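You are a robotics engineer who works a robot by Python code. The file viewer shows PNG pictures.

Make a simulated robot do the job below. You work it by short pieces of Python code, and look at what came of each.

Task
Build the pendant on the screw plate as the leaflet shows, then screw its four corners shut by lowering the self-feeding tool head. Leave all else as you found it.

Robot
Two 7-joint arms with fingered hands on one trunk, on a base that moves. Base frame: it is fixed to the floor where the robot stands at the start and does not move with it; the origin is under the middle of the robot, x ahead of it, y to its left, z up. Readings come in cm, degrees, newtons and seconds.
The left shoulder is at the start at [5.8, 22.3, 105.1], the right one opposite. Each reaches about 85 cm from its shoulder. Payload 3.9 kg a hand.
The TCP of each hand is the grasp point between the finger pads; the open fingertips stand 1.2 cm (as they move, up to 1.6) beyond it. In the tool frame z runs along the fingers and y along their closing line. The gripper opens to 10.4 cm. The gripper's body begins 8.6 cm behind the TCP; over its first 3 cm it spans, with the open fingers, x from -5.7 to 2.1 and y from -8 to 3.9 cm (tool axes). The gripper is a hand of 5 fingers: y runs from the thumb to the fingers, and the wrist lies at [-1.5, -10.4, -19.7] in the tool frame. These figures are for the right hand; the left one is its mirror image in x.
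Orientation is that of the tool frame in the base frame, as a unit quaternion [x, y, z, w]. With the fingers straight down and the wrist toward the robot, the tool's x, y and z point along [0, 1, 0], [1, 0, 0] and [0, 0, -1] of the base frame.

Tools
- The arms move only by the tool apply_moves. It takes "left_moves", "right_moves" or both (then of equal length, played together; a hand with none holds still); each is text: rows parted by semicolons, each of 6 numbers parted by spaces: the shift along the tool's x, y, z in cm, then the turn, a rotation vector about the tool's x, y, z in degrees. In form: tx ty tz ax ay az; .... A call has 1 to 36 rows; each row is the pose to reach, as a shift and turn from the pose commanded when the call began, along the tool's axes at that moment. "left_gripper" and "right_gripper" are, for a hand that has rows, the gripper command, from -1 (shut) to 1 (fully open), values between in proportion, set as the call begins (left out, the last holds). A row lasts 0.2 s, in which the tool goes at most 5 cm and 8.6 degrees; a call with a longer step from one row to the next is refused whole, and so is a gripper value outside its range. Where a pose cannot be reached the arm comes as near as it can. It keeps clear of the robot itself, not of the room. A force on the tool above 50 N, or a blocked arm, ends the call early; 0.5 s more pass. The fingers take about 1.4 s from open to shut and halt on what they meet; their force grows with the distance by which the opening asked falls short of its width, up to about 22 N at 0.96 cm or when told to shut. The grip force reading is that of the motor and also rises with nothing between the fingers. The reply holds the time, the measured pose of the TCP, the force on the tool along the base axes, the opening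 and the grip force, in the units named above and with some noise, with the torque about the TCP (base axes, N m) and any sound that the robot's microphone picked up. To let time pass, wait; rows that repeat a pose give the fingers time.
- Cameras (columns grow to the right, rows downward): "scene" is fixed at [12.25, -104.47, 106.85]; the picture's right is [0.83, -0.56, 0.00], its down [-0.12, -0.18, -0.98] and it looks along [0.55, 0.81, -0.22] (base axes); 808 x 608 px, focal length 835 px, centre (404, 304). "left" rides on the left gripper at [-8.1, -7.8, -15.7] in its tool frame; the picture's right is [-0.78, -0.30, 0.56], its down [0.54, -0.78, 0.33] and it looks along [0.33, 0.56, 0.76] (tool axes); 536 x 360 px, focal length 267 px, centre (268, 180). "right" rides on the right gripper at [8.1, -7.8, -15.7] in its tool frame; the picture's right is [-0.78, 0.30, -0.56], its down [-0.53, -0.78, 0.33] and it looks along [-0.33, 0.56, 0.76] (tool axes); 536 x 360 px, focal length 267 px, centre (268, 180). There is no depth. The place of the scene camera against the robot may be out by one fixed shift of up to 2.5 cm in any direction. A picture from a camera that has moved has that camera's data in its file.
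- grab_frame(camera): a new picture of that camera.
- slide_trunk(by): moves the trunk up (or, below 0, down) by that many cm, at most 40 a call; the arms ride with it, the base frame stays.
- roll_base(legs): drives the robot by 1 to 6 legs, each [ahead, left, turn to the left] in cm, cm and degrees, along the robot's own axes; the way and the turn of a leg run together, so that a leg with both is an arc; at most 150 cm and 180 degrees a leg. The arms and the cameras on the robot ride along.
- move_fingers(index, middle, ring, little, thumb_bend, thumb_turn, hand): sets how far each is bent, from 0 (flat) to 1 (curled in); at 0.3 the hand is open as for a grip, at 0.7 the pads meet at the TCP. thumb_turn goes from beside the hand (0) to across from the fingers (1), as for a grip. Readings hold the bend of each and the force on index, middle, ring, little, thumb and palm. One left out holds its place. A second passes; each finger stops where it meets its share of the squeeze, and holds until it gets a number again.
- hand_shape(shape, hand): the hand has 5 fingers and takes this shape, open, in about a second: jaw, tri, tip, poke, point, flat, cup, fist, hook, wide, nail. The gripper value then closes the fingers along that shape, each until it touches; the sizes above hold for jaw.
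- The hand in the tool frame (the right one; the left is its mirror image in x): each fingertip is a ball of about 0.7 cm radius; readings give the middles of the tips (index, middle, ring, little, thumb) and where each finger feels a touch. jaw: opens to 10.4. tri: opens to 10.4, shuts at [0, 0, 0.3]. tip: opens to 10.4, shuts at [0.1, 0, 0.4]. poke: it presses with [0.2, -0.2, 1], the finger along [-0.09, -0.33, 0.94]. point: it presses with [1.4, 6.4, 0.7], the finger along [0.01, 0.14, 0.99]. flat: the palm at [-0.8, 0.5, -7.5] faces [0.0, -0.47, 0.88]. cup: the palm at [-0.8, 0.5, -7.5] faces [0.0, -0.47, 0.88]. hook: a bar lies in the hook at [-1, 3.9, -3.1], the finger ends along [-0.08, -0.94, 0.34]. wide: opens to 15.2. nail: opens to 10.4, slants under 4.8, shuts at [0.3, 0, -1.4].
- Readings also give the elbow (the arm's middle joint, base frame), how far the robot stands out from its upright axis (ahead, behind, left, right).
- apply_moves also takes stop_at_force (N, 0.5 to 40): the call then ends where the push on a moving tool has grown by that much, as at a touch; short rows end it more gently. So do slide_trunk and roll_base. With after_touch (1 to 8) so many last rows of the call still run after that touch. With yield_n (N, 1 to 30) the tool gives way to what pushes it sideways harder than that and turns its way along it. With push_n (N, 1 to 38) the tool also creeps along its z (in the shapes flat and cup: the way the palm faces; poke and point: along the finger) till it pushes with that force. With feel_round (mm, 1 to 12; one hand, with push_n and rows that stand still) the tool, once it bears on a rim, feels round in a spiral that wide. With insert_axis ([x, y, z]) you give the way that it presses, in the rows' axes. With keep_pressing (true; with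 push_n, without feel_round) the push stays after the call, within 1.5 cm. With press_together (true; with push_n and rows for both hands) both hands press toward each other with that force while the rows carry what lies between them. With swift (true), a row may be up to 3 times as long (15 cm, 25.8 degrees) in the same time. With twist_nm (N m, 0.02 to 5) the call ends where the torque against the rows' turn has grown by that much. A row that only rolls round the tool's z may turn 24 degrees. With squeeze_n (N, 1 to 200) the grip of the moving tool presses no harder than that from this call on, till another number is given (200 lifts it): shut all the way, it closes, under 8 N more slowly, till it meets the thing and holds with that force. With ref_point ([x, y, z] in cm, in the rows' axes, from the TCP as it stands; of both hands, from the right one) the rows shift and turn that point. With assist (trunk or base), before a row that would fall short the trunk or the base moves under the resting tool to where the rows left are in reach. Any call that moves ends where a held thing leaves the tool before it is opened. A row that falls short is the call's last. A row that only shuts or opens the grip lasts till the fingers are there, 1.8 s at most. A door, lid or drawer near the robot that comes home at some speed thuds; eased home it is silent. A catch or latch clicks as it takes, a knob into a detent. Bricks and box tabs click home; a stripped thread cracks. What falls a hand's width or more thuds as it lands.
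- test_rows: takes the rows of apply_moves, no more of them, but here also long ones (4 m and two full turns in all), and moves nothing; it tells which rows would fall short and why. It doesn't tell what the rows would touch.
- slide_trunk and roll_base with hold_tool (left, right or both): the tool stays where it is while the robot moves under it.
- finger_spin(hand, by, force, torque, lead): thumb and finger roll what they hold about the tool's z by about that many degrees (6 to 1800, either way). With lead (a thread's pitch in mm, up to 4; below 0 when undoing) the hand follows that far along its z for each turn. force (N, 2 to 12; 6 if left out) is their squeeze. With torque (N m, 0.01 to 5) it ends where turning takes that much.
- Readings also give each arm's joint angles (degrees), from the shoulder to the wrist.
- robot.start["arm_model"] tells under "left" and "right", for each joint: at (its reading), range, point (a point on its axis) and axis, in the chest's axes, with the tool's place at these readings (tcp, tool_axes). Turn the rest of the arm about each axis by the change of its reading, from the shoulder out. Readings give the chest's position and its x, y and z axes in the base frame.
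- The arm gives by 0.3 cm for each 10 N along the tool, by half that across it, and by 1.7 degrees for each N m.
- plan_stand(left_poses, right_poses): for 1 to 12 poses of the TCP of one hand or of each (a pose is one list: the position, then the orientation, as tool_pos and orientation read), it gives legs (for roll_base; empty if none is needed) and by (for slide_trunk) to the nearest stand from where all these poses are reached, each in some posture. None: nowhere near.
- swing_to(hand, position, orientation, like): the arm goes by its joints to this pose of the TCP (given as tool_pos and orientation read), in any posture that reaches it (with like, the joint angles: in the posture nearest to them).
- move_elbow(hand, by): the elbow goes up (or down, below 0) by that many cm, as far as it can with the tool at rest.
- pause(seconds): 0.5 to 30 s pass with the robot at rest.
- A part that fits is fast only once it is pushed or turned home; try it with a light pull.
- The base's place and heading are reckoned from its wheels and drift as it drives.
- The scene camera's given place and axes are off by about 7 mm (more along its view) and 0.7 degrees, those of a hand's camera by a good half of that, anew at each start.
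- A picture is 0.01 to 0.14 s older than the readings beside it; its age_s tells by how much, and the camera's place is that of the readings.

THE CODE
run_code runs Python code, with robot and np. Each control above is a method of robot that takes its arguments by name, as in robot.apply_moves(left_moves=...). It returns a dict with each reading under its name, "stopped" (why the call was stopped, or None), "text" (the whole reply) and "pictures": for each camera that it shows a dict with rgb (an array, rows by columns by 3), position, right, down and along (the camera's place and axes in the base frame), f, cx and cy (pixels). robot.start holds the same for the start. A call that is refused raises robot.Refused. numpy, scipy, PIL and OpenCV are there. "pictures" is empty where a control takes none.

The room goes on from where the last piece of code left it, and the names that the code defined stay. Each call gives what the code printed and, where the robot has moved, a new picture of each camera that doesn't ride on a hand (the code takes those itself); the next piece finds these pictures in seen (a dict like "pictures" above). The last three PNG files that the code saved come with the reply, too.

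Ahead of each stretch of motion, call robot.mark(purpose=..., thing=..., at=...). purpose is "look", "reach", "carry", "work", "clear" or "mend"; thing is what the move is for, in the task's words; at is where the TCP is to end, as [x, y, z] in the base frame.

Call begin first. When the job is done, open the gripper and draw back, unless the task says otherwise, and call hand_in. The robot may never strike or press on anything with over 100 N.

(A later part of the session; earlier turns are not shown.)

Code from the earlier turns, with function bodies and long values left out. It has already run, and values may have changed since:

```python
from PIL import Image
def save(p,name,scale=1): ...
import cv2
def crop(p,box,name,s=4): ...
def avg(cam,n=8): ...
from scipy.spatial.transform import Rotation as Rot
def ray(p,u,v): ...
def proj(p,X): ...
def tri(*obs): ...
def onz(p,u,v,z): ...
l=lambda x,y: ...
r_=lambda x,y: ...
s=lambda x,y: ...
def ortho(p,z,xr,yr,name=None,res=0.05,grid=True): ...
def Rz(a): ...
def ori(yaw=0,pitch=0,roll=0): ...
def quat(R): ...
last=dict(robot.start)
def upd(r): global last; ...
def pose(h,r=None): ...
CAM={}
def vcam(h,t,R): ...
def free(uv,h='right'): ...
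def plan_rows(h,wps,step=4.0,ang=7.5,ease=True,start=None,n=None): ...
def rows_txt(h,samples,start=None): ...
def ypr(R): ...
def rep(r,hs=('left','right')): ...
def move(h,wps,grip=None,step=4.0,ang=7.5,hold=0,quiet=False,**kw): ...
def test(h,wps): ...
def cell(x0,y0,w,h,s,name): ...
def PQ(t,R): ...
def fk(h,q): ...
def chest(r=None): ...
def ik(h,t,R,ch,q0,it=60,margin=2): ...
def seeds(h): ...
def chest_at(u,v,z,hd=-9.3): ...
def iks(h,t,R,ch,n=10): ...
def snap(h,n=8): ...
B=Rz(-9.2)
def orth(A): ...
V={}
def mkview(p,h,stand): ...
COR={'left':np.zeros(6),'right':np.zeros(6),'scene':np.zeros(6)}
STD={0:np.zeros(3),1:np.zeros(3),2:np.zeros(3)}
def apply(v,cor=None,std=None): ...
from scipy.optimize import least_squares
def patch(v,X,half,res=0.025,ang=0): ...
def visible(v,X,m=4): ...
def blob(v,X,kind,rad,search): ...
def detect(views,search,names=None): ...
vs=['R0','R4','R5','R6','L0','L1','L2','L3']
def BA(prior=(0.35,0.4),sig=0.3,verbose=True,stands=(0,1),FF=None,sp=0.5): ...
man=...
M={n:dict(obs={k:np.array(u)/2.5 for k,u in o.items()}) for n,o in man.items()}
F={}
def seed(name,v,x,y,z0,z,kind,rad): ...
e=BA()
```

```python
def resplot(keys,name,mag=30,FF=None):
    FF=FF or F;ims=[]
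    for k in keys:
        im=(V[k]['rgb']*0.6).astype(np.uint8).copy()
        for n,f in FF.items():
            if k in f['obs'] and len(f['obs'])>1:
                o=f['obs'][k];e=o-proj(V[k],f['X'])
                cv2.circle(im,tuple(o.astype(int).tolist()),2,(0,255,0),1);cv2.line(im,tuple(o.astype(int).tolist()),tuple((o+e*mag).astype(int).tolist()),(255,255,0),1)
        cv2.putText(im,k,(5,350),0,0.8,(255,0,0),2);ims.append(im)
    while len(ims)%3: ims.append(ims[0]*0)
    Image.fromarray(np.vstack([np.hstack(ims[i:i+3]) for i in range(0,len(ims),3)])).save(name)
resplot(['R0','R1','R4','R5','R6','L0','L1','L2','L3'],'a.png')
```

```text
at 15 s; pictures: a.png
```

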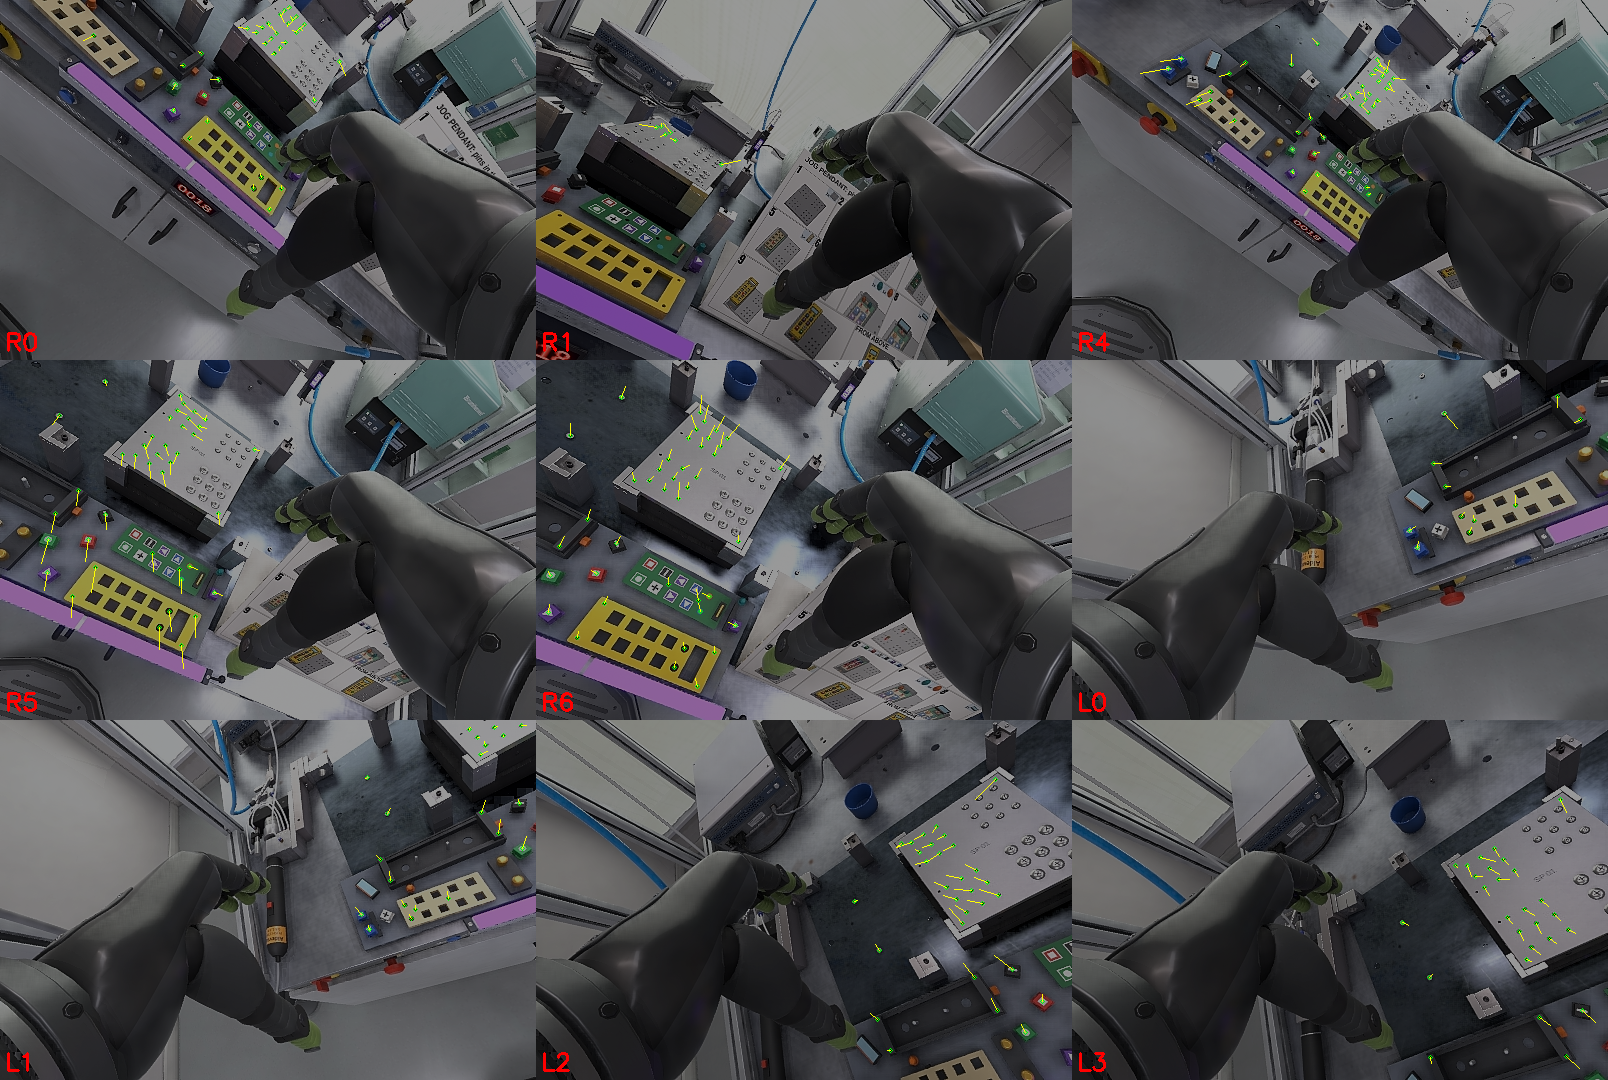

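```python
from scipy.sparse import lil_matrix
def apply(v,cor=None,std=None,d=None):
    cor=(cor or COR)[v['h']];sd=(std or STD)[v['stand']]
    if d is None: d=v.get('d',np.zeros(6))
    c=v['c0']+v['A0']@cor[:3]+d[:3];A=v['A0']@Rot.from_rotvec(cor[3:6]+d[3:],degrees=True).as_matrix()
    if sd.any():
        Z=Rz(sd[2]);o=np.array([70,-5,0.]);c=Z@(c-o)+o+[sd[0],sd[1],0];A=Z@A
    v.update(position=c,right=A[:,0],down=A[:,1],along=A[:,2]);return v
def BA(prior=(0.3,0.3),sig=0.25,verbose=True,stands=(0,1),FF=None,sp=0.4,pv=(0.05,0.05),iters=12):
    FF=FF or F
    names=[n for n in FF if len(FF[n]['obs'])>=2];vs=sorted({k for n in names for k in FF[n]['obs']})
    idx={k:np.array([i for i,n in enumerate(names) if k in FF[n]['obs']]) for k in vs}
    ob={k:np.array([FF[names[i]]['obs'][k] for i in idx[k]]) for k in vs}
    ns=len(stands);o1=18+3*ns;o=o1+6*len(vs);ci={'left':0,'right':6,'scene':12}
    x=np.r_[COR['left'],COR['right'],COR['scene'],np.ravel([STD[s] for s in stands]),np.ravel([V[k].get('d',np.zeros(6)) for k in vs]),np.ravel([FF[n]['X'] for n in names])]
    pw=np.r_[1/np.tile(np.repeat(prior,3),2),1/np.array([1.5,1.5,1.5,.7,.7,.7]),np.ones(3*ns)/sp,np.tile(1/np.repeat(pv,3),len(vs)),np.zeros(3*len(names))]
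    def pr(k,j,x,dX=0):
        cor=dict(left=x[:6],right=x[6:12],scene=x[12:18]);std=dict(STD)
        for i,s in enumerate(stands): std[s]=x[18+3*i:21+3*i]
        return (proj(apply(V[k],cor,std,x[o1+6*j:o1+6*j+6]),x[o:].reshape(-1,3)[idx[k]]+dX)-ob[k]).ravel()
    for it in range(iters):
        Hh=np.diag(pw**2+1e-4);g=pw**2*x;out={}
        for j,k in enumerate(vs):
            e=pr(k,j,x);out[k]=e.reshape(-1,2);J=np.zeros((len(e),len(x)))
            cols=list(range(ci[V[k]['h']],ci[V[k]['h']]+6))+list(range(o1+6*j,o1+6*j+6))
            if V[k]['stand'] in stands: s0=18+3*list(stands).index(V[k]['stand']);cols+=[s0,s0+1,s0+2]
            for c in cols:
                y=x.copy();y[c]+=1e-4;J[:,c]=(pr(k,j,y)-e)/1e-4
            for a in range(3):
                dX=np.zeros(3);dX[a]=1e-4;J[np.arange(len(e)),o+3*np.repeat(idx[k],2)+a]=(pr(k,j,x,dX)-e)/1e-4
            sg=np.repeat([FF[names[i]].get('sig',sig) for i in idx[k]],2)
            n2=np.repeat((out[k]**2).sum(1),2)/sg**2;w=1/sg**2/(1+n2/6)
            Hh+=J.T@(J*w[:,None]);g=g+J.T@(w*e)
        x=x-np.linalg.solve(Hh,g)
    COR.update(left=x[:6],right=x[6:12],scene=x[12:18])
    for i,st in enumerate(stands): STD[st]=x[18+3*i:21+3*i]
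    for j,k in enumerate(vs): V[k]['d']=x[o1+6*j:o1+6*j+6]
    for n,X in zip(names,x[o:].reshape(-1,3)): FF[n]['X']=X
    for v in V.values(): apply(v)
    if verbose:
        print({k:(len(e),round(float(np.median(np.linalg.norm(e,axis=1))),2)) for k,e in out.items()});print(COR,STD)
        print('sd',np.sqrt(np.diag(np.linalg.inv(Hh)))[:12])
    return {(names[i],k):float(np.linalg.norm(e)) for k in vs for i,e in zip(idx[k],out[k])}
for f in F.values():
    f['obs'].pop('R1',None);f['obs'].pop('R3',None)
for n in ('y1','y3','gO'): F[n]['obs']['R1']=M[n]['obs']['R1']
e=BA();e=BA()
detect(vs+['R1','R3'],0.45);e=BA()
for (n,k),x in e.items():
    if x>1.0: del F[n]['obs'][k]
e=BA()
for k in vs+['R1','R3']: print(k,V[k].get('d'))
for n,f in F.items(): print(n,f['X'],len(f['obs']),end=' | ')
resplot(['R0','R1','R3','R5','R6','L0','L1','L2','L3'],'a.png')
```

```text
{'L0': (11, 0.08), 'L1': (21, 0.08), 'L2': (30, 0.1), 'L3': (27, 0.09), 'R0': (35, 0.1), 'R1': (3, 0.12), 'R4': (41, 0.12), 'R5': (41, 0.09), 'R6': (41, 0.08)}
{'left': array([-0.57, -0.37, -0.43,  0.18, -0.2 ,  0.03]), 'right': array([-0.08,  0.69, -0.16,  0.11, -0.07, -0.2 ]), 'scene': array([ 0., -0., -0.,  0.,  0.,  0.])} {0: array([ 0.18, -0.26, -0.07]), 1: array([ 0.1 , -0.08, -0.02]), 2: array([0., 0., 0.])}
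sd [0.2  0.17 0.13 0.14 0.16 0.13 0.18 0.18 0.12 0.14 0.12 0.16]
{'L0': (11, 0.08), 'L1': (21, 0.08), 'L2': (30, 0.1), 'L3': (27, 0.09), 'R0': (35, 0.1), 'R1': (3, 0.12), 'R4': (41, 0.12), 'R5': (41, 0.09), 'R6': (41, 0.08)}
{'left': array([-0.57, -0.37, -0.43,  0.18, -0.2 ,  0.03]), 'right': array([-0.08,  0.69, -0.16,  0.11, -0.07, -0.2 ]), 'scene': array([ 0., -0., -0.,  0.,  0.,  0.])} {0: array([ 0.18, -0.26, -0.07]), 1: array([ 0.1 , -0.08, -0.02]), 2: array([0., 0., 0.])}
sd [0.2  0.17 0.13 0.14 0.16 0.13 0.18 0.18 0.12 0.14 0.12 0.16]
{'L0': (12, 0.06), 'L1': (21, 0.08), 'L2': (30, 0.11), 'L3': (27, 0.11), 'R0': (35, 0.09), 'R1': (33, 0.17), 'R3': (21, 0.24), 'R4': (41, 0.11), 'R5': (41, 0.1), 'R6': (41, 0.1)}
{'left': array([-0.55, -0.19, -0.5 ,  0.18, -0.32,  0.06]), 'right': array([-0.19,  0.85, -0.2 ,  0.21, -0.16, -0.14]), 'scene': array([ 0., -0., -0.,  0.,  0.,  0.])} {0: array([ 0.18, -0.23, -0.06]), 1: array([ 0.1 , -0.08, -0.02]), 2: array([0., 0., 0.])}
sd [0.18 0.13 0.11 0.11 0.13 0.08 0.17 0.13 0.08 0.11 0.09 0.08]
{'L0': (12, 0.06), 'L1': (21, 0.08), 'L2': (30, 0.11), 'L3': (27, 0.11), 'R0': (35, 0.09), 'R1': (33, 0.17), 'R3': (21, 0.24), 'R4': (41, 0.11), 'R5': (41, 0.1), 'R6': (41, 0.1)}
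{'left': array([-0.55, -0.19, -0.5 ,  0.18, -0.32,  0.06]), 'right': array([-0.19,  0.85, -0.2 ,  0.21, -0.16, -0.14]), 'scene': array([ 0., -0., -0.,  0.,  0.,  0.])} {0: array([ 0.18, -0.23, -0.06]), 1: array([ 0.1 , -0.08, -0.02]), 2: array([0., 0., 0.])}
sd [0.18 0.13 0.11 0.11 0.13 0.08 0.17 0.13 0.08 0.11 0.09 0.08]
R0 [-0.01 -0.04  0.05 -0.01  0.05  0.05]
R4 [0.03 0.   0.03 0.03 0.01 0.02]
R5 [ 0.04  0.03 -0.04  0.03 -0.01 -0.01]
R6 [-0.05  0.   -0.02 -0.02 -0.01 -0.02]
L0 [-0.02  0.03  0.03  0.   -0.01 -0.02]
L1 [ 0.01  0.   -0.05 -0.03  0.    0.02]
L2 [-0.04 -0.03  0.03  0.02  0.03  0.02]
L3 [ 0.04  0.    0.    0.01 -0.03 -0.01]
R1 [-0.    0.   -0.03 -0.01 -0.05 -0.05]
R3 [-0.    0.   -0.01 -0.01 -0.    0.  ]
p00 [79.2  -7.34 89.12] 9 | p01 [79.18 -9.54 89.13] 9 | p02 [ 79.16 -11.73  89.14] 9 | p10 [81.52 -7.35 89.14] 9 | p11 [81.49 -9.54 89.15] 9 | p12 [ 81.47 -11.75  89.15] 8 | p20 [83.8  -7.35 89.15] 9 | p21 [83.79 -9.57 89.15] 8 | p22 [ 83.77 -11.74  89.15] 8 | p30 [89.23 -7.36 89.14] 8 | p31 [89.24 -9.55 89.13] 8 | p32 [ 89.2  -11.78  89.15] 8 | p40 [91.5  -7.36 89.18] 8 | p41 [91.54 -9.57 89.13] 7 | p42 [ 91.54 -11.78  89.11] 8 | p50 [93.86 -7.37 89.13] 7 | p51 [93.85 -9.58 89.14] 8 | p52 [ 93.84 -11.78  89.12] 8 | pa [78.06 -6.02 89.19] 9 | pb [ 78.   -22.04  89.19] 4 | pc [94.87 -6.06 89.25] 6 | pd [ 94.88 -22.11  89.2 ] 7 | y1 [ 63.59 -11.38  82.55] 5 | y2 [ 58.98 -11.36  82.55] 4 | y3 [ 63.53 -27.39  82.54] 4 | y4 [ 58.92 -27.37  82.54] 4 | y5 [ 62.54 -23.39  82.52] 4 | y6 [ 59.94 -23.37  82.52] 4 | gO [ 70.52 -22.79  82.16] 3 | gT [ 67.92 -22.69  82.18] 4 | g1 [ 69.46 -16.68  82.15] 5 | g2 [ 69.25 -21.64  82.16] 4 | kG [64.05 -4.62 83.26] 6 | kR [66.45 -8.4  83.23] 6 | kP [60.29 -7.22 83.24] 4 | kK [71.05 -7.95 83.25] 8 | kP2 [ 68.13 -28.39  83.23] 3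 | s1 [71.97 -3.36 83.96] 9 | s2 [67.36 -3.34 83.96] 8 | b1 [61.29 11.37 83.02] 3 | b2 [61.3   6.42 82.52] 4 | b3 [62.62 12.46 83.08] 3 | b4 [60.   12.47 83.06] 3 | kB1 [63.89 19.63 83.24] 3 | kB2 [60.81 19.31 83.21] 3 | s3 [72.09 12.68 83.97] 5 | s4 [67.46 12.69 84.  ] 4 | w1 [94.96  7.8  80.96] 8 | w2 [83.17  7.86 80.9 ] 7 |
at 15 s; pictures: a.png
```

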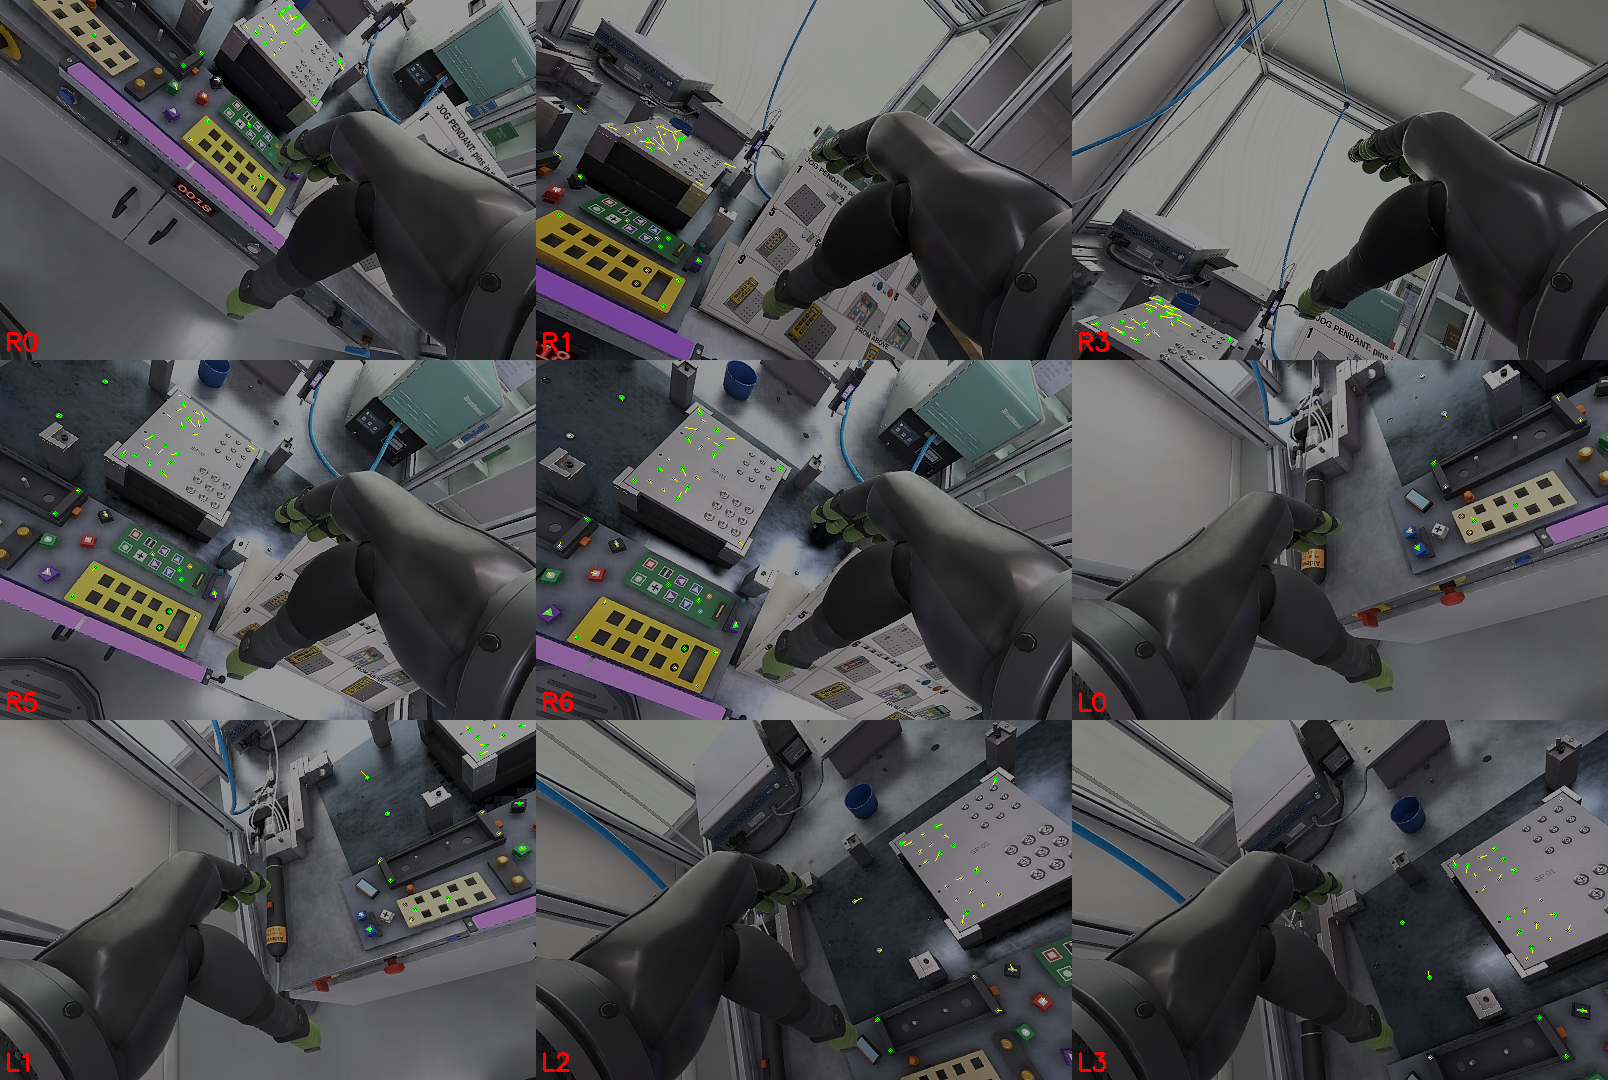

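```python
MOUNT={'left':(np.array([-8.12,-7.78,-15.73]),CAM['left'][1]),'right':(np.array([8.12,-7.78,-15.73]),CAM['right'][1])}
def toolof(v):
    """tool pose (W frame) implied by the view's (refined) camera pose"""
    m,A=MOUNT[v['h']];cor=COR[v['h']]
    Ac=np.stack([v['right'],v['down'],v['along']],1)
    A0=Ac@Rot.from_rotvec(cor[3:],degrees=True).as_matrix().T;c0=v['position']-A0@cor[:3]
    R=A0@A.T;return c0-R@m,R
def toolcam(h,rgb=None):
    m,A=MOUNT[h];cor=COR[h];Ac=A@Rot.from_rotvec(cor[3:],degrees=True).as_matrix()
    return dict(rgb=rgb,h=h,position=m+A@cor[:3],right=Ac[:,0],down=Ac[:,1],along=Ac[:,2],f=267.2,cx=268.,cy=180.)
def zoom(v,c,half,s,pts=(),balls=(),polys=(),name=None,gain=1,ticks=True):
    x0,y0=int(c[0]-half),int(c[1]-half)
    im=Image.fromarray(v['rgb']).crop((x0,y0,x0+2*half,y0+2*half)).resize((2*half*s,2*half*s),Image.BICUBIC);im=np.array(im)
    if gain!=1: im=(255*(im/255.)**(1/gain)).astype(np.uint8)
    T=lambda X:tuple(int(round(a*16)) for a in (proj(v,X)-[x0,y0])*s-0.5)
    for X in pts:
        a=T(X);cv2.drawMarker(im,(a[0]//16,a[1]//16),(255,0,0),cv2.MARKER_CROSS,9,1)
    for X,rr in balls:
        d=np.array(X)-v['position'];d/=np.linalg.norm(d);e1=np.cross(d,v['right']);e1/=np.linalg.norm(e1);e2=np.cross(d,e1)
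        cv2.polylines(im,[np.int32([T(np.array(X)+rr*(np.cos(a)*e1+np.sin(a)*e2)) for a in np.linspace(0,6.283,40)])],True,(255,0,0),1,cv2.LINE_AA,4)
    for pl in polys: cv2.polylines(im,[np.int32([T(X) for X in pl])],True,(255,0,0),1,cv2.LINE_AA,4)
    if ticks:
        st=10 if half<=60 else 20
        for u in range((x0//st+1)*st,x0+2*half,st): cv2.line(im,((u-x0)*s,0),((u-x0)*s,8),(255,255,0),1);cv2.putText(im,str(u),((u-x0)*s-12,20),0,0.4,(255,255,0),1)
        for u in range((y0//st+1)*st,y0+2*half,st): cv2.line(im,(0,(u-y0)*s),(8,(u-y0)*s),(255,255,0),1);cv2.putText(im,str(u),(10,(u-y0)*s+4),0,0.4,(255,255,0),1)
    if name: Image.fromarray(im).save(name)
    return im
def sheet(ims,name,n=None):
    n=n or len(ims);ims=list(ims)
    while len(ims)%n: ims.append(ims[0]*0)
    Image.fromarray(np.vstack([np.hstack(ims[i:i+n]) for i in range(0,len(ims),n)])).save(name)
ims=[]
for h,k in (('right','R4'),('left','L1')):
    tc=toolcam(h,V[k]['rgb']);tips=last[h+'_fingertips']
    for i in (0,4): ims.append(zoom(tc,proj(tc,tips[i]),35,8,balls=[(x,0.7) for x in tips]))
sheet(ims,'a.png',2)
```

```text
at 15 s; pictures: a.png
```

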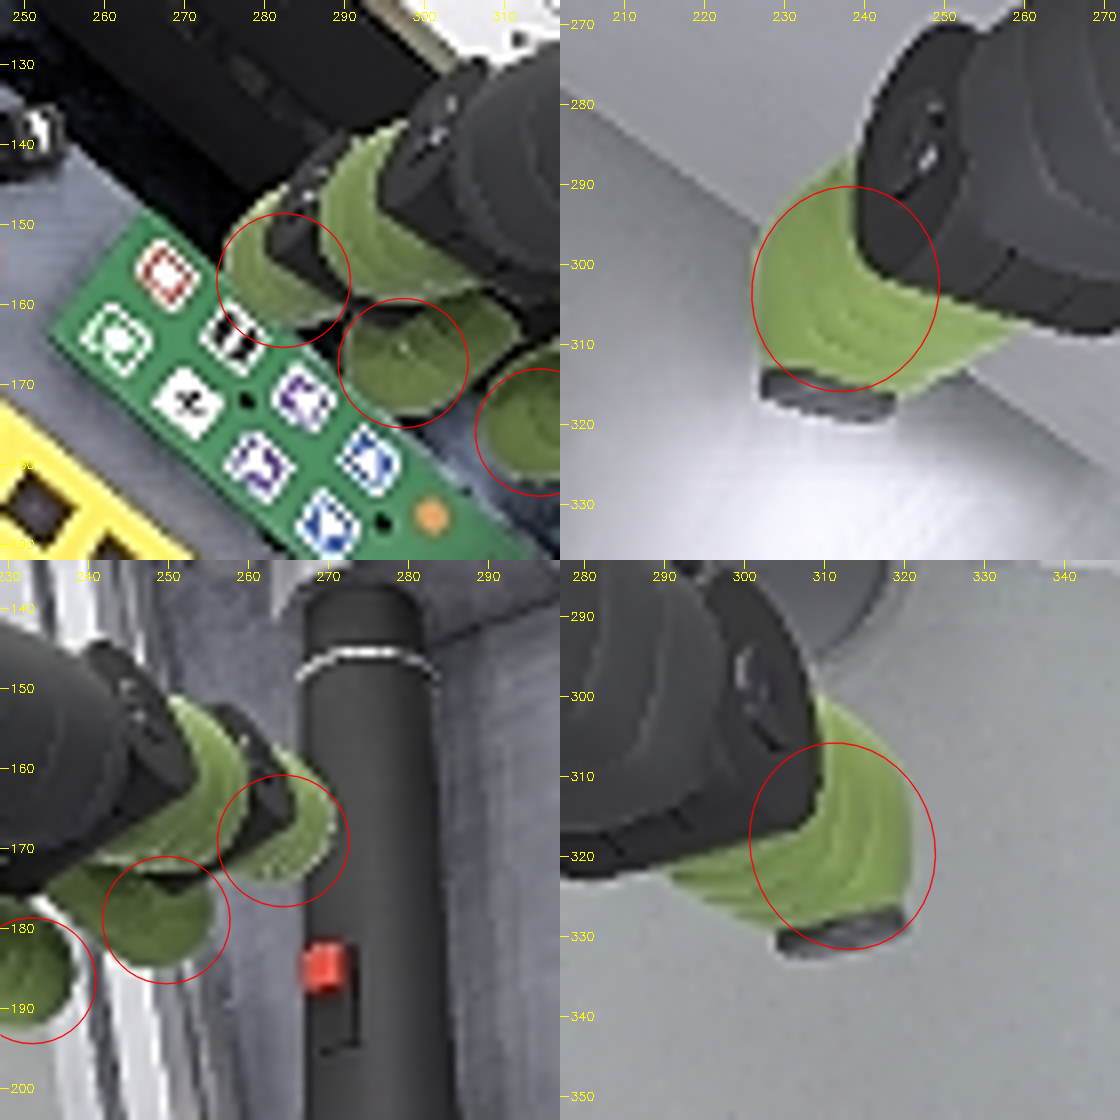

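```python
TIPOBS=[('right',[-1.14,5.9,0.36],[297.3,166.0]),('right',[-2.86,5.99,0.03],[314.5,174.5]),('left',[1.15,5.95,0.39],[248.2,177.6]),('left',[2.77,6.03,-0.02],[231,185.3])]
import inspect
def BA(prior=(0.4,0.4),sig=0.2,verbose=True,stands=(0,1),FF=None,sp=0.4,pv=(0.05,0.05),iters=8):
    FF=FF or F
    names=[n for n in FF if len(FF[n]['obs'])>=2];vs=sorted({k for n in names for k in FF[n]['obs']})
    idx={k:np.array([i for i,n in enumerate(names) if k in FF[n]['obs']]) for k in vs}
    ob={k:np.array([FF[names[i]]['obs'][k] for i in idx[k]]) for k in vs}
    ns=len(stands);o1=18+3*ns;o=o1+6*len(vs);ci={'left':0,'right':6,'scene':12}
    x=np.r_[COR['left'],COR['right'],COR['scene'],np.ravel([STD[s] for s in stands]),np.ravel([V[k].get('d',np.zeros(6)) for k in vs]),np.ravel([FF[n]['X'] for n in names])]
    pw=np.r_[1/np.tile(np.repeat(prior,3),2),1/np.array([1.5,1.5,1.5,.7,.7,.7]),np.ones(3*ns)/sp,np.tile(1/np.repeat(pv,3),len(vs)),np.zeros(3*len(names))]
    def pr(k,j,x,dX=0):
        cor=dict(left=x[:6],right=x[6:12],scene=x[12:18]);std=dict(STD)
        for i,s in enumerate(stands): std[s]=x[18+3*i:21+3*i]
        return (proj(apply(V[k],cor,std,x[o1+6*j:o1+6*j+6]),x[o:].reshape(-1,3)[idx[k]]+dX)-ob[k]).ravel()
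    def tp(x):
        COR.update(left=x[:6],right=x[6:12]);return np.ravel([proj(toolcam(h),X)-u for h,X,u in TIPOBS])/1.0
    for it in range(iters):
        Hh=np.diag(pw**2+1e-4);g=pw**2*x;out={}
        e=tp(x);J=np.array([(tp(x+1e-4*np.eye(len(x))[c])-e)/1e-4 for c in range(12)]).T
        Hh[:12,:12]+=J.T@J;g[:12]+=J.T@e
        for j,k in enumerate(vs):
            e=pr(k,j,x);out[k]=e.reshape(-1,2);J=np.zeros((len(e),len(x)))
            cols=list(range(ci[V[k]['h']],ci[V[k]['h']]+6))+list(range(o1+6*j,o1+6*j+6))
            if V[k]['stand'] in stands: s0=18+3*list(stands).index(V[k]['stand']);cols+=[s0,s0+1,s0+2]
            for c in cols:
                y=x.copy();y[c]+=1e-4;J[:,c]=(pr(k,j,y)-e)/1e-4
            for a in range(3):
                dX=np.zeros(3);dX[a]=1e-4;J[np.arange(len(e)),o+3*np.repeat(idx[k],2)+a]=(pr(k,j,x,dX)-e)/1e-4
            sg=np.repeat([FF[names[i]].get('sig',sig) for i in idx[k]],2)
            n2=np.repeat((out[k]**2).sum(1),2)/sg**2;w=1/sg**2/(1+n2/6)
            Hh+=J.T@(J*w[:,None]);g=g+J.T@(w*e)
        x=x-np.linalg.solve(Hh,g)
    COR.update(left=x[:6],right=x[6:12],scene=x[12:18])
    for i,st in enumerate(stands): STD[st]=x[18+3*i:21+3*i]
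    for j,k in enumerate(vs): V[k]['d']=x[o1+6*j:o1+6*j+6]
    for n,X in zip(names,x[o:].reshape(-1,3)): FF[n]['X']=X
    for v in V.values(): apply(v)
    if verbose:
        print({k:(len(e),round(float(np.median(np.linalg.norm(e,axis=1))),2)) for k,e in out.items()});print(COR,STD,'tips',tp(x))
        print('sd',np.sqrt(np.diag(np.linalg.inv(Hh)))[:12])
    return {(names[i],k):float(np.linalg.norm(e)) for k in vs for i,e in zip(idx[k],out[k])}
# scene camera: hand-picked
for n,(x,y) in dict(y1=(805,600),y2=(568,626),y3=(1112,809),y4=(863,843),y5=(970,758),y6=(833,776),kG=(695,492),kR=(867,517),kP=(563,540),kK=(1060,491),gT=(1224,731),b2=(421,436),b1=(365,374),kB1=(372,298),kB2=(252,311)).items():
    F[n]['obs']['S0']=np.array([200+x/6,230+y/6]);F[n]['obs'].pop('zz',None)
F['y1']['obs'].pop('S0')
e=BA(sig=1.5,verbose=False);e=BA();print({n:round(x,1) for (n,k),x in e.items() if k=='S0'})
print(F['p11']['X'],F['p41']['X'],F['kG']['X'])
def cyl(c,r,z0,z1):
    a=np.linspace(0,2*np.pi,30);return [np.c_[c[0]+r*np.cos(a),c[1]+r*np.sin(a),np.full(30,z)] for z in (z0,z1)]
pin=[[63.8,-2.0],[60.0,-1.9]]
sheet([zoom(V[k],proj(V[k],[62,-2,83]),32 if k!='S0' else 32,8,polys=cyl(pin[0],.55,82.3,83.4)+cyl(pin[1],.55,82.3,83.4)) for k in ('S0','R0','R5','L1','L2','R4')],'a.png',3)
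```

```text
{'L0': (12, 0.06), 'L1': (21, 0.09), 'L2': (30, 0.1), 'L3': (27, 0.1), 'R0': (35, 0.09), 'R1': (33, 0.19), 'R3': (21, 0.22), 'R4': (41, 0.12), 'R5': (41, 0.1), 'R6': (41, 0.1), 'S0': (14, 0.1)}
{'left': array([-0.4 , -0.12, -0.56,  0.18, -0.38,  0.03]), 'right': array([-0.18,  1.01, -0.18,  0.27, -0.18, -0.14]), 'scene': array([ 1.72, -0.55, -1.58, -0.11,  0.47,  0.29])} {0: array([ 0.15, -0.22, -0.07]), 1: array([ 0.1 , -0.08, -0.02]), 2: array([0., 0., 0.])} tips [ 0.04 -0.12 -0.05  0.09  0.19  0.56  0.75  0.41]
sd [0.08 0.06 0.09 0.1  0.12 0.07 0.06 0.07 0.06 0.11 0.08 0.07]
{'y2': 0.1, 'y3': 0.0, 'y4': 0.1, 'y5': 0.0, 'y6': 0.0, 'gT': 0.1, 'kG': 0.0, 'kR': 0.3, 'kP': 0.2, 'kK': 0.0, 'b1': 0.6, 'b2': 0.1, 'kB1': 0.1, 'kB2': 0.4}
[81.39 -9.61 89.12] [91.43 -9.63 89.1 ] [63.95 -4.69 83.21]
at 15 s; pictures: a.png
```

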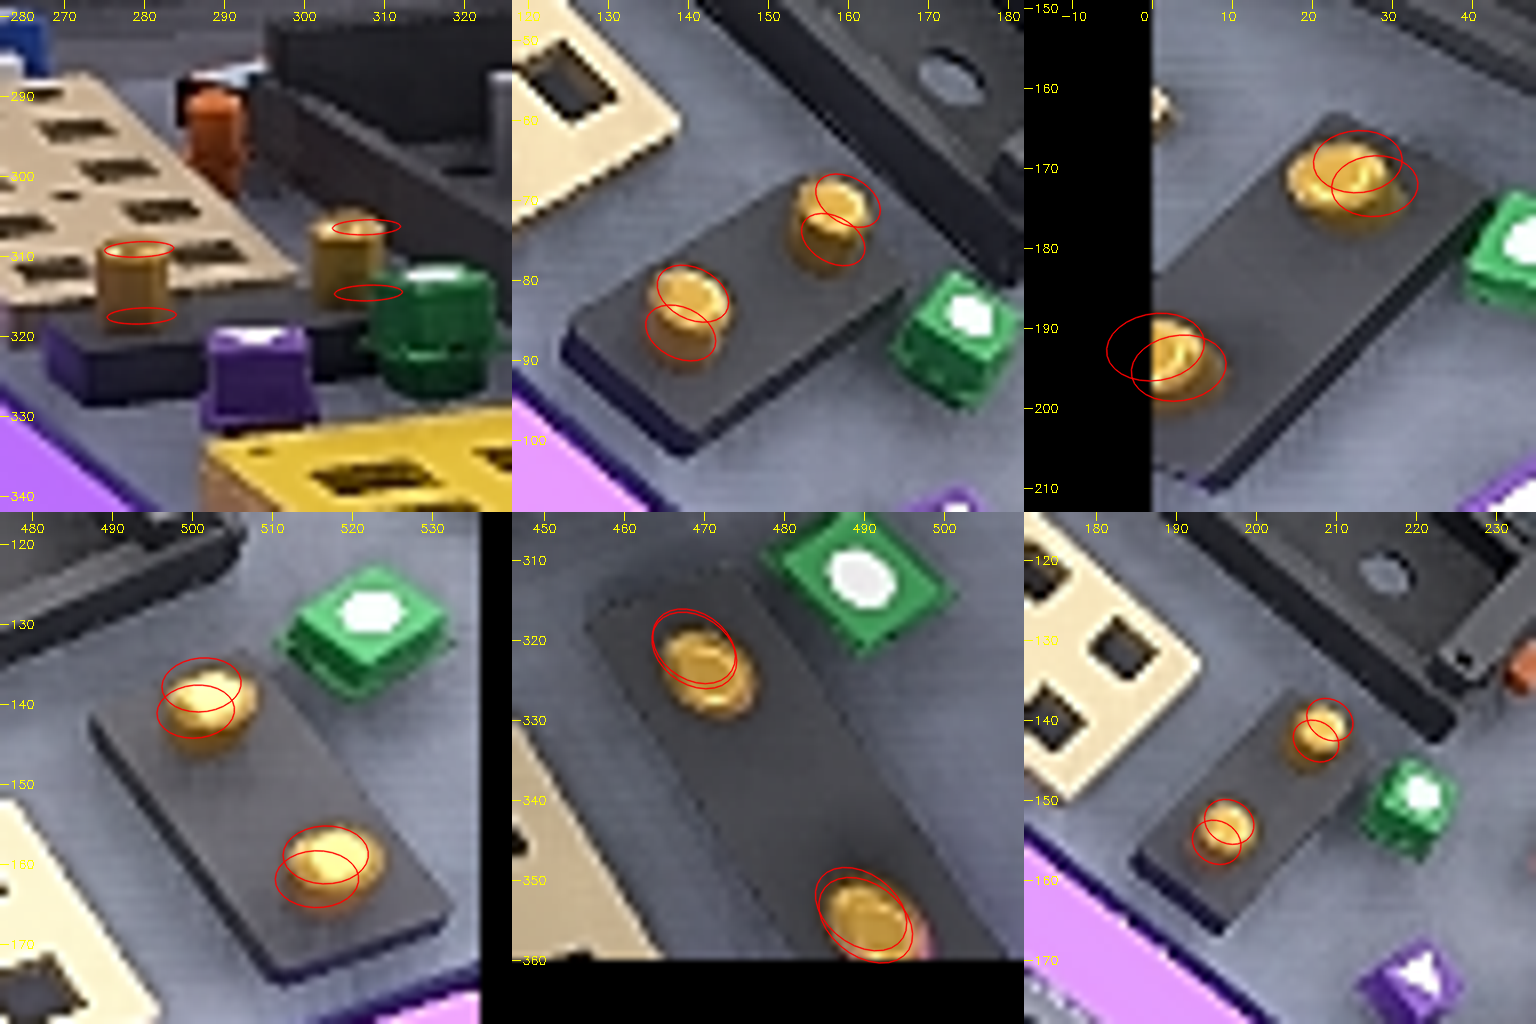

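```python
pA,e=tri(*[(V[k],*u) for k,u in dict(S0=(305.3,305.2),R0=(158.4,70.0),R5=(23.3,171),L1=(502.5,139),L2=(470.8,324),R4=(208,141)).items()]);print(pA,e)
pB,e=tri(*[(V[k],*u) for k,u in dict(S0=(278.5,308.6),R0=(140.2,81.9),L1=(517.9,159.4),L2=(491,355.6),R4=(196.4,153.3)).items()]);print(pB,e)
print('holder',tri((V['S0'],273.5,322.3),(V['R0'],140,99.3),(V['L1'],531.8,166.3)),'mat',tri((V['S0'],222.3,294.3),(V['L1'],917/2.5,571/2.5),(V['R4'],181/2.5,188/2.5)))
CUR={}
def rawpose(h,r=None):
    r=r or last
    return B.T@np.array(r[h+'_tool_pos'],float),B.T@Rot.from_quat(r[h+'_orientation']).as_matrix()
def pose(h,r=None):
    if r is None and h in CUR: return CUR[h]
    return rawpose(h,r)
def upd(r,hs=('left','right')):
    global last
    last={**last,**{k:v for k,v in r.items() if k!='pictures'}}
    for h in hs: CUR.pop(h,None)
    return r
def chest(r=None):
    r=r or last
    return B.T@np.array(r['chest position']),B.T@np.array(r['chest axes']).T
def mark(purpose,thing,at): robot.mark(purpose=purpose,thing=thing,at=[round(float(x),1) for x in B@np.array(at,float)])
STAND=2;NV=[10]
def pnp(v,obs,pv=(0.06,0.06),sig=0.15):
    X=np.array([o[0] for o in obs]);U=np.array([o[1] for o in obs])
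    def res(d):
        e=(proj(apply(v,d=d),X)-U).ravel()/sig;e=np.sign(e)*np.sqrt(4*np.log1p(e*e/4))
        return np.r_[e,d/np.repeat(pv,3)]
    d=least_squares(res,v.get('d',np.zeros(6))).x;v['d']=d;apply(v)
    return np.linalg.norm(proj(v,X)-U,axis=1)
def look(h,n=8,quiet=False,name=None):
    p=avg(h,n);NV[0]+=1;k=h[0].upper()+str(NV[0]);v=apply(mkview(p,h,STAND));V[k]=v;v['k']=k;v['nomask']=True
    if h=='scene': return v
    v['tips']=np.array(last[h+'_fingertips']);v['t_raw']=rawpose(h)
    ob={}
    for sr in (0.45,0.3):
        ob={}
        for n_,f in F.items():
            if f.get('gone') or not visible(v,f['X'],6): continue
            o=blob(v,f['X'],f['kind'],f['rad'],sr)
            if o is not None and np.linalg.norm(o-proj(v,f['X']))<(4 if sr>0.4 else 1.2): ob[n_]=o
        if len(ob)>=3:
            dd=np.array([o-proj(v,F[n_]['X']) for n_,o in ob.items()]);md=np.median(dd,0)
            ob={n_:o for (n_,o),d in zip(ob.items(),dd) if np.linalg.norm(d-md)<1.3}
        if len(ob)>=3: e=pnp(v,[(F[n_]['X'],o) for n_,o in ob.items()])
        else: ob={};e=[];break
    for (n_,o),x in zip(ob.items(),e):
        if x<0.6: F[n_]['obs'][k]=o
    CUR[h]=toolof(v);v['tool']=CUR[h]
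    if not quiet: print(k,'n',len(ob),'med',np.round(np.median(e),2) if len(e) else None,'d',v.get('d'),'tool',CUR[h][0],ypr(CUR[h][1]),'raw-tool',v['t_raw'][0]-CUR[h][0])
    if name: save(v,name,2.5)
    return v
def rep(r,hs=('left','right')):
    if r.get('stopped'): print('STOPPED:',r['stopped'])
    for h in hs:
        t,R=rawpose(h,r)
        print(h,'t=%.1f'%r['time'],t,'ypr',ypr(R),'F',B.T@r[h+'_contact_force'],'T',B.T@r[h+'_ft_torque'],'w',r[h+'_grip_width'],'g',r[h+'_grasp_force'],'ff',r[h+'_finger forces'],'q',r[h+'_joint angles'],'elb',B.T@r[h+'_elbow'])
    for ln in r['text'].split('\n'):
        k=ln.split(':')[0]
        if k not in r and not ln.startswith('at ') and ln.strip(): print('  >',ln)
    for k in r:
        if k not in robot.start and k not in('taken',) and 'allow a turn' not in k and not (k.startswith('left') and 'left' not in hs) and not (k.startswith('right') and 'right' not in hs): print('  >>',k,r[k])
def move(h,wps,grip=None,step=4.0,ang=7.5,hold=0,quiet=False,**kw):
    sm=plan_rows(h,wps,step,ang); sm+= [sm[-1]]*hold
    a={h+'_moves':rows_txt(h,sm)}
    if grip is not None: a[h+'_gripper']=float(grip)
    r=upd(robot.apply_moves(**a,**kw),(h,))
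    if not quiet: rep(r,(h,))
    return r
def move2(wl,wr,gl=None,gr=None,step=4.0,ang=7.5,**kw):
    n=max(len(plan_rows('left',wl,step,ang)),len(plan_rows('right',wr,step,ang)))
    a=dict(left_moves=rows_txt('left',plan_rows('left',wl,step,ang,n=n)),right_moves=rows_txt('right',plan_rows('right',wr,step,ang,n=n)))
    if gl is not None: a['left_gripper']=float(gl)
    if gr is not None: a['right_gripper']=float(gr)
    r=upd(robot.apply_moves(**a,**kw));rep(r);return r
def test(h,wps):
    Rp=pose(h)[1];w2=[]
    for p,R in wps: Rp=Rp if R is None else R;w2.append((np.array(p,float),Rp))
    r=robot.test_rows(**{h+'_moves':rows_txt(h,w2)}); print('TEST',r['text'].split('\n'+h+' fingertips')[0])
def G(w): return float(np.clip(w/10.4*2-1,-1,1))
rep(last)
test('left',[([66,-1,95],ori(0)),([63.5,-2,87],ori(0)),([63.5,-2,83],ori(0)),([63.5,-2,93],ori(0)),([91.4,-9.6,93],ori(0)),([91.4,-9.6,90],ori(0)),([60,-2,93],ori(0)),([60,-2,83],ori(0))])
```

```text
[63.44 -1.99 83.56] [0.3, 0.4, 0.2, 0.1, 0.4, 0.5]
[59.87 -1.94 83.47] [0.2, 0.2, 0.3, 0.7, 0.2]
holder (array([58.74, -3.17, 82.04]), [0.5, 0.3, 0.3]) mat (array([58.07, 21.25, 81.13]), [0.5, 1.0, 1.2])
left t=15.2 [ 79.61   4.79 113.92] ypr [ 0.03  0.25 -0.06] F [0.   0.61 0.3 ] T [ 0.03 -0.02  0.01] w 10.37 g 0.0 ff [0.0, 0.1, 0.1, 0.0, 0.0, 0.0] q [77.3, 20.0, -37.4, 97.8, 40.6, -115.0, 42.5] elb [ 58.58  24.43 111.6 ]
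right t=15.2 [ 68.15 -25.88 109.94] ypr [ 0.04 -2.49  4.68] F [-0.82 -0.54 -0.4 ] T [ 0.02 -0.04  0.  ] w 10.36 g 0.2 ff [0.0, 0.0, 0.1, 0.1, 0.1, 0.0] q [79.1, 47.5, -48.0, 125.1, 68.1, -105.8, 65.3] elb [ 51.31 -53.6  113.91]
TEST every row is in reach
at 15 s; pictures: scene
```

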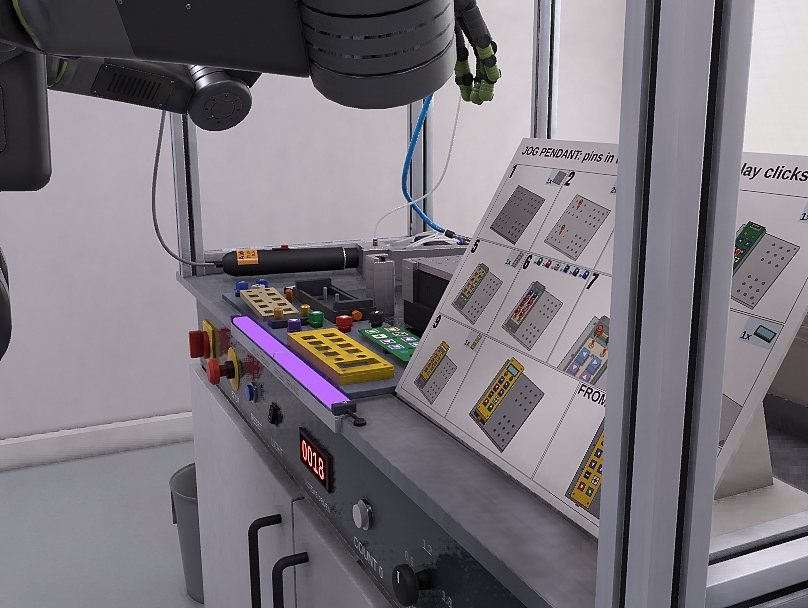

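```python
mark('reach','first pin',[63.45,-2,83])
r=upd(robot.hand_shape(shape='tip',hand='left'));print(r['left_fingertips'],r['left_bend'])
r=move('left',[([64.5,-1.5,93],ori(0)),([63.45,-2,88],ori(0))],grip=G(2.4));print(r['left_fingertips'],r['left_bend'])
v=look('left',name='a.png')
```

```text
[[0.04, 5.88, 0.16], [0.89, -0.36, -4.25], [2.61, -0.83, -4.95], [3.74, -0.91, -5.55], [0.0, -5.96, 0.21]] [0.31, 0.9, 0.92, 0.92, 0.33, 0.97]
left t=18.5 [63.46 -1.95 87.97] ypr [ 0.03  0.25 -0.06] F [-0.27 -0.85 -0.4 ] T [-0.01  0.05  0.01] w 2.18 g 0.1 ff [0.0, 0.0, 0.0, 0.0, 0.0, 0.0] q [58.8, 30.9, -79.2, 129.7, 25.4, -101.4, 85.3] elb [ 52.4  29.6 102.3]
[[0.02, 1.9, 0.4], [0.94, -0.41, -4.68], [2.58, -0.69, -5.56], [3.52, -0.76, -6.05], [-0.03, -2.08, 0.3]] [0.6, 0.93, 0.95, 0.96, 0.62, 1.0]
L11 n 27 med 0.12 d [ 0.1   0.05 -0.02  0.05  0.   -0.1 ] tool [63.38 -1.94 87.93] [ 0.19  0.23 -0.21] raw-tool [ 0.08 -0.01  0.04]
at 19 s; pictures: scene, a.png
```

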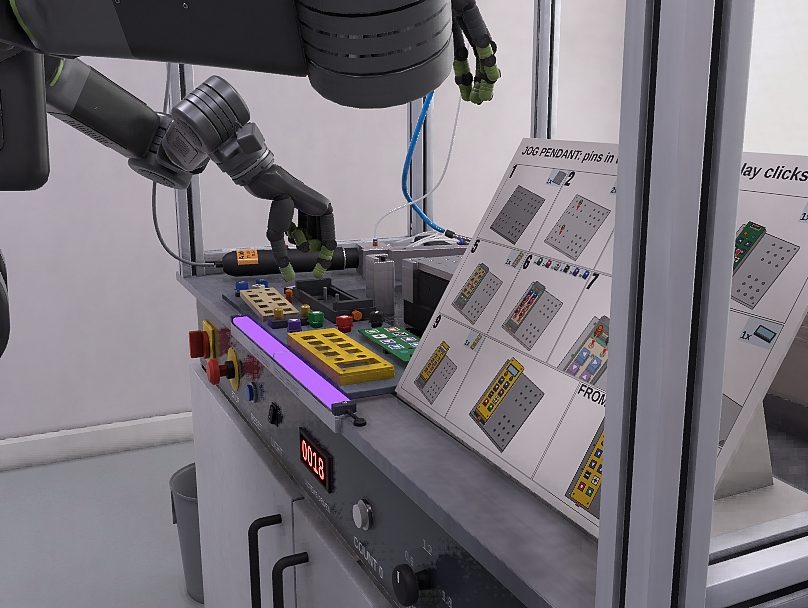

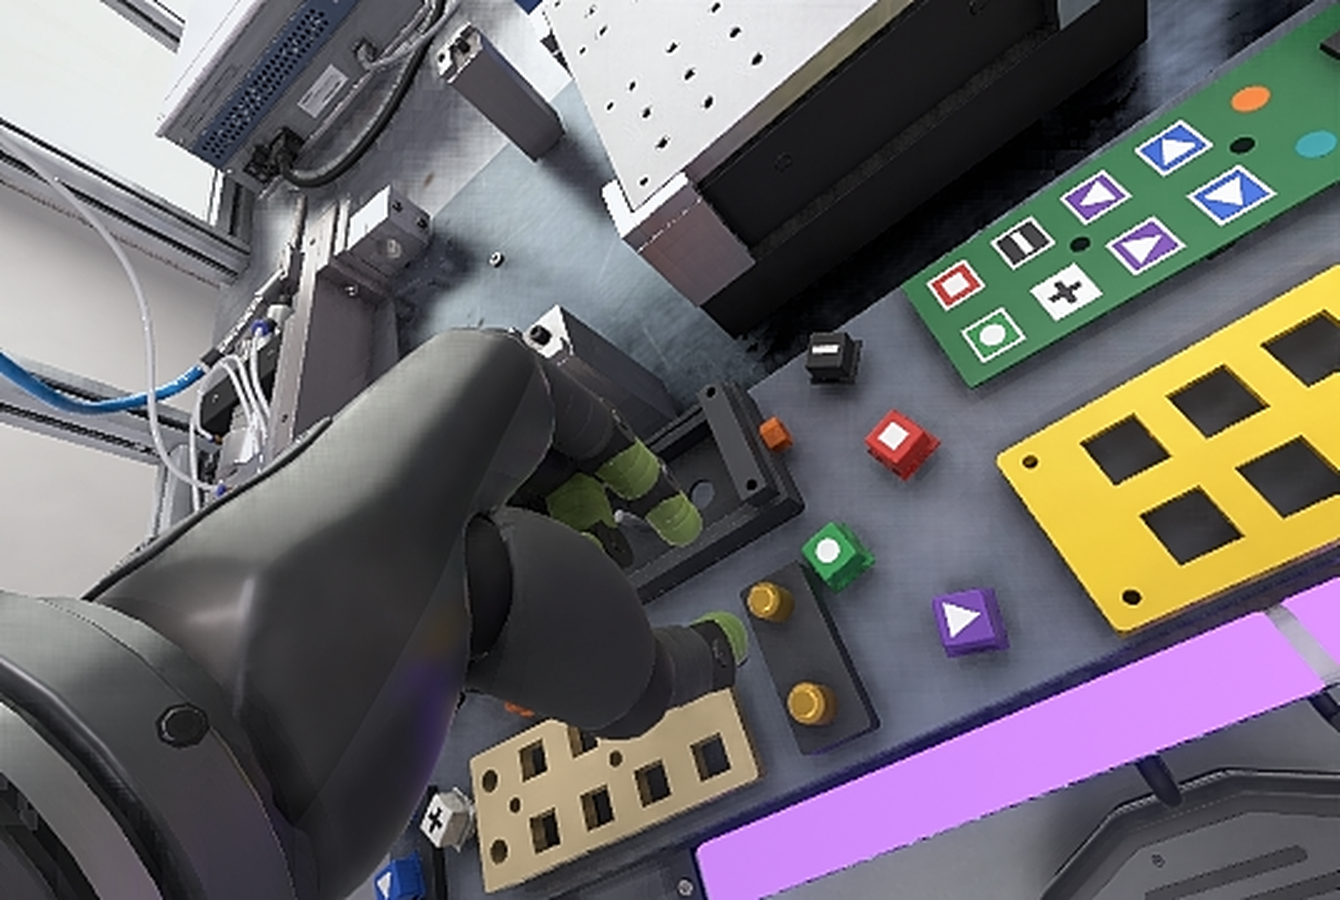

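```python
def tipsW(h):
    t,R=pose(h);return np.array(last[h+'_fingertips'])@R.T+t
sv=look('scene');tw=tipsW('left')
pl=cyl(pA,.58,82.05,83.35)+cyl(pB,.58,82.05,83.35)
sheet([zoom(v,proj(v,[63,-2,86]),55,7,polys=pl,balls=[(tw[0],.7),(tw[4],.7)]),zoom(sv,proj(sv,[63,-2,87]),55,7,polys=pl,balls=[(tw[0],.7),(tw[4],.7)])],'a.png')
```

```text
at 19 s; pictures: a.png
```

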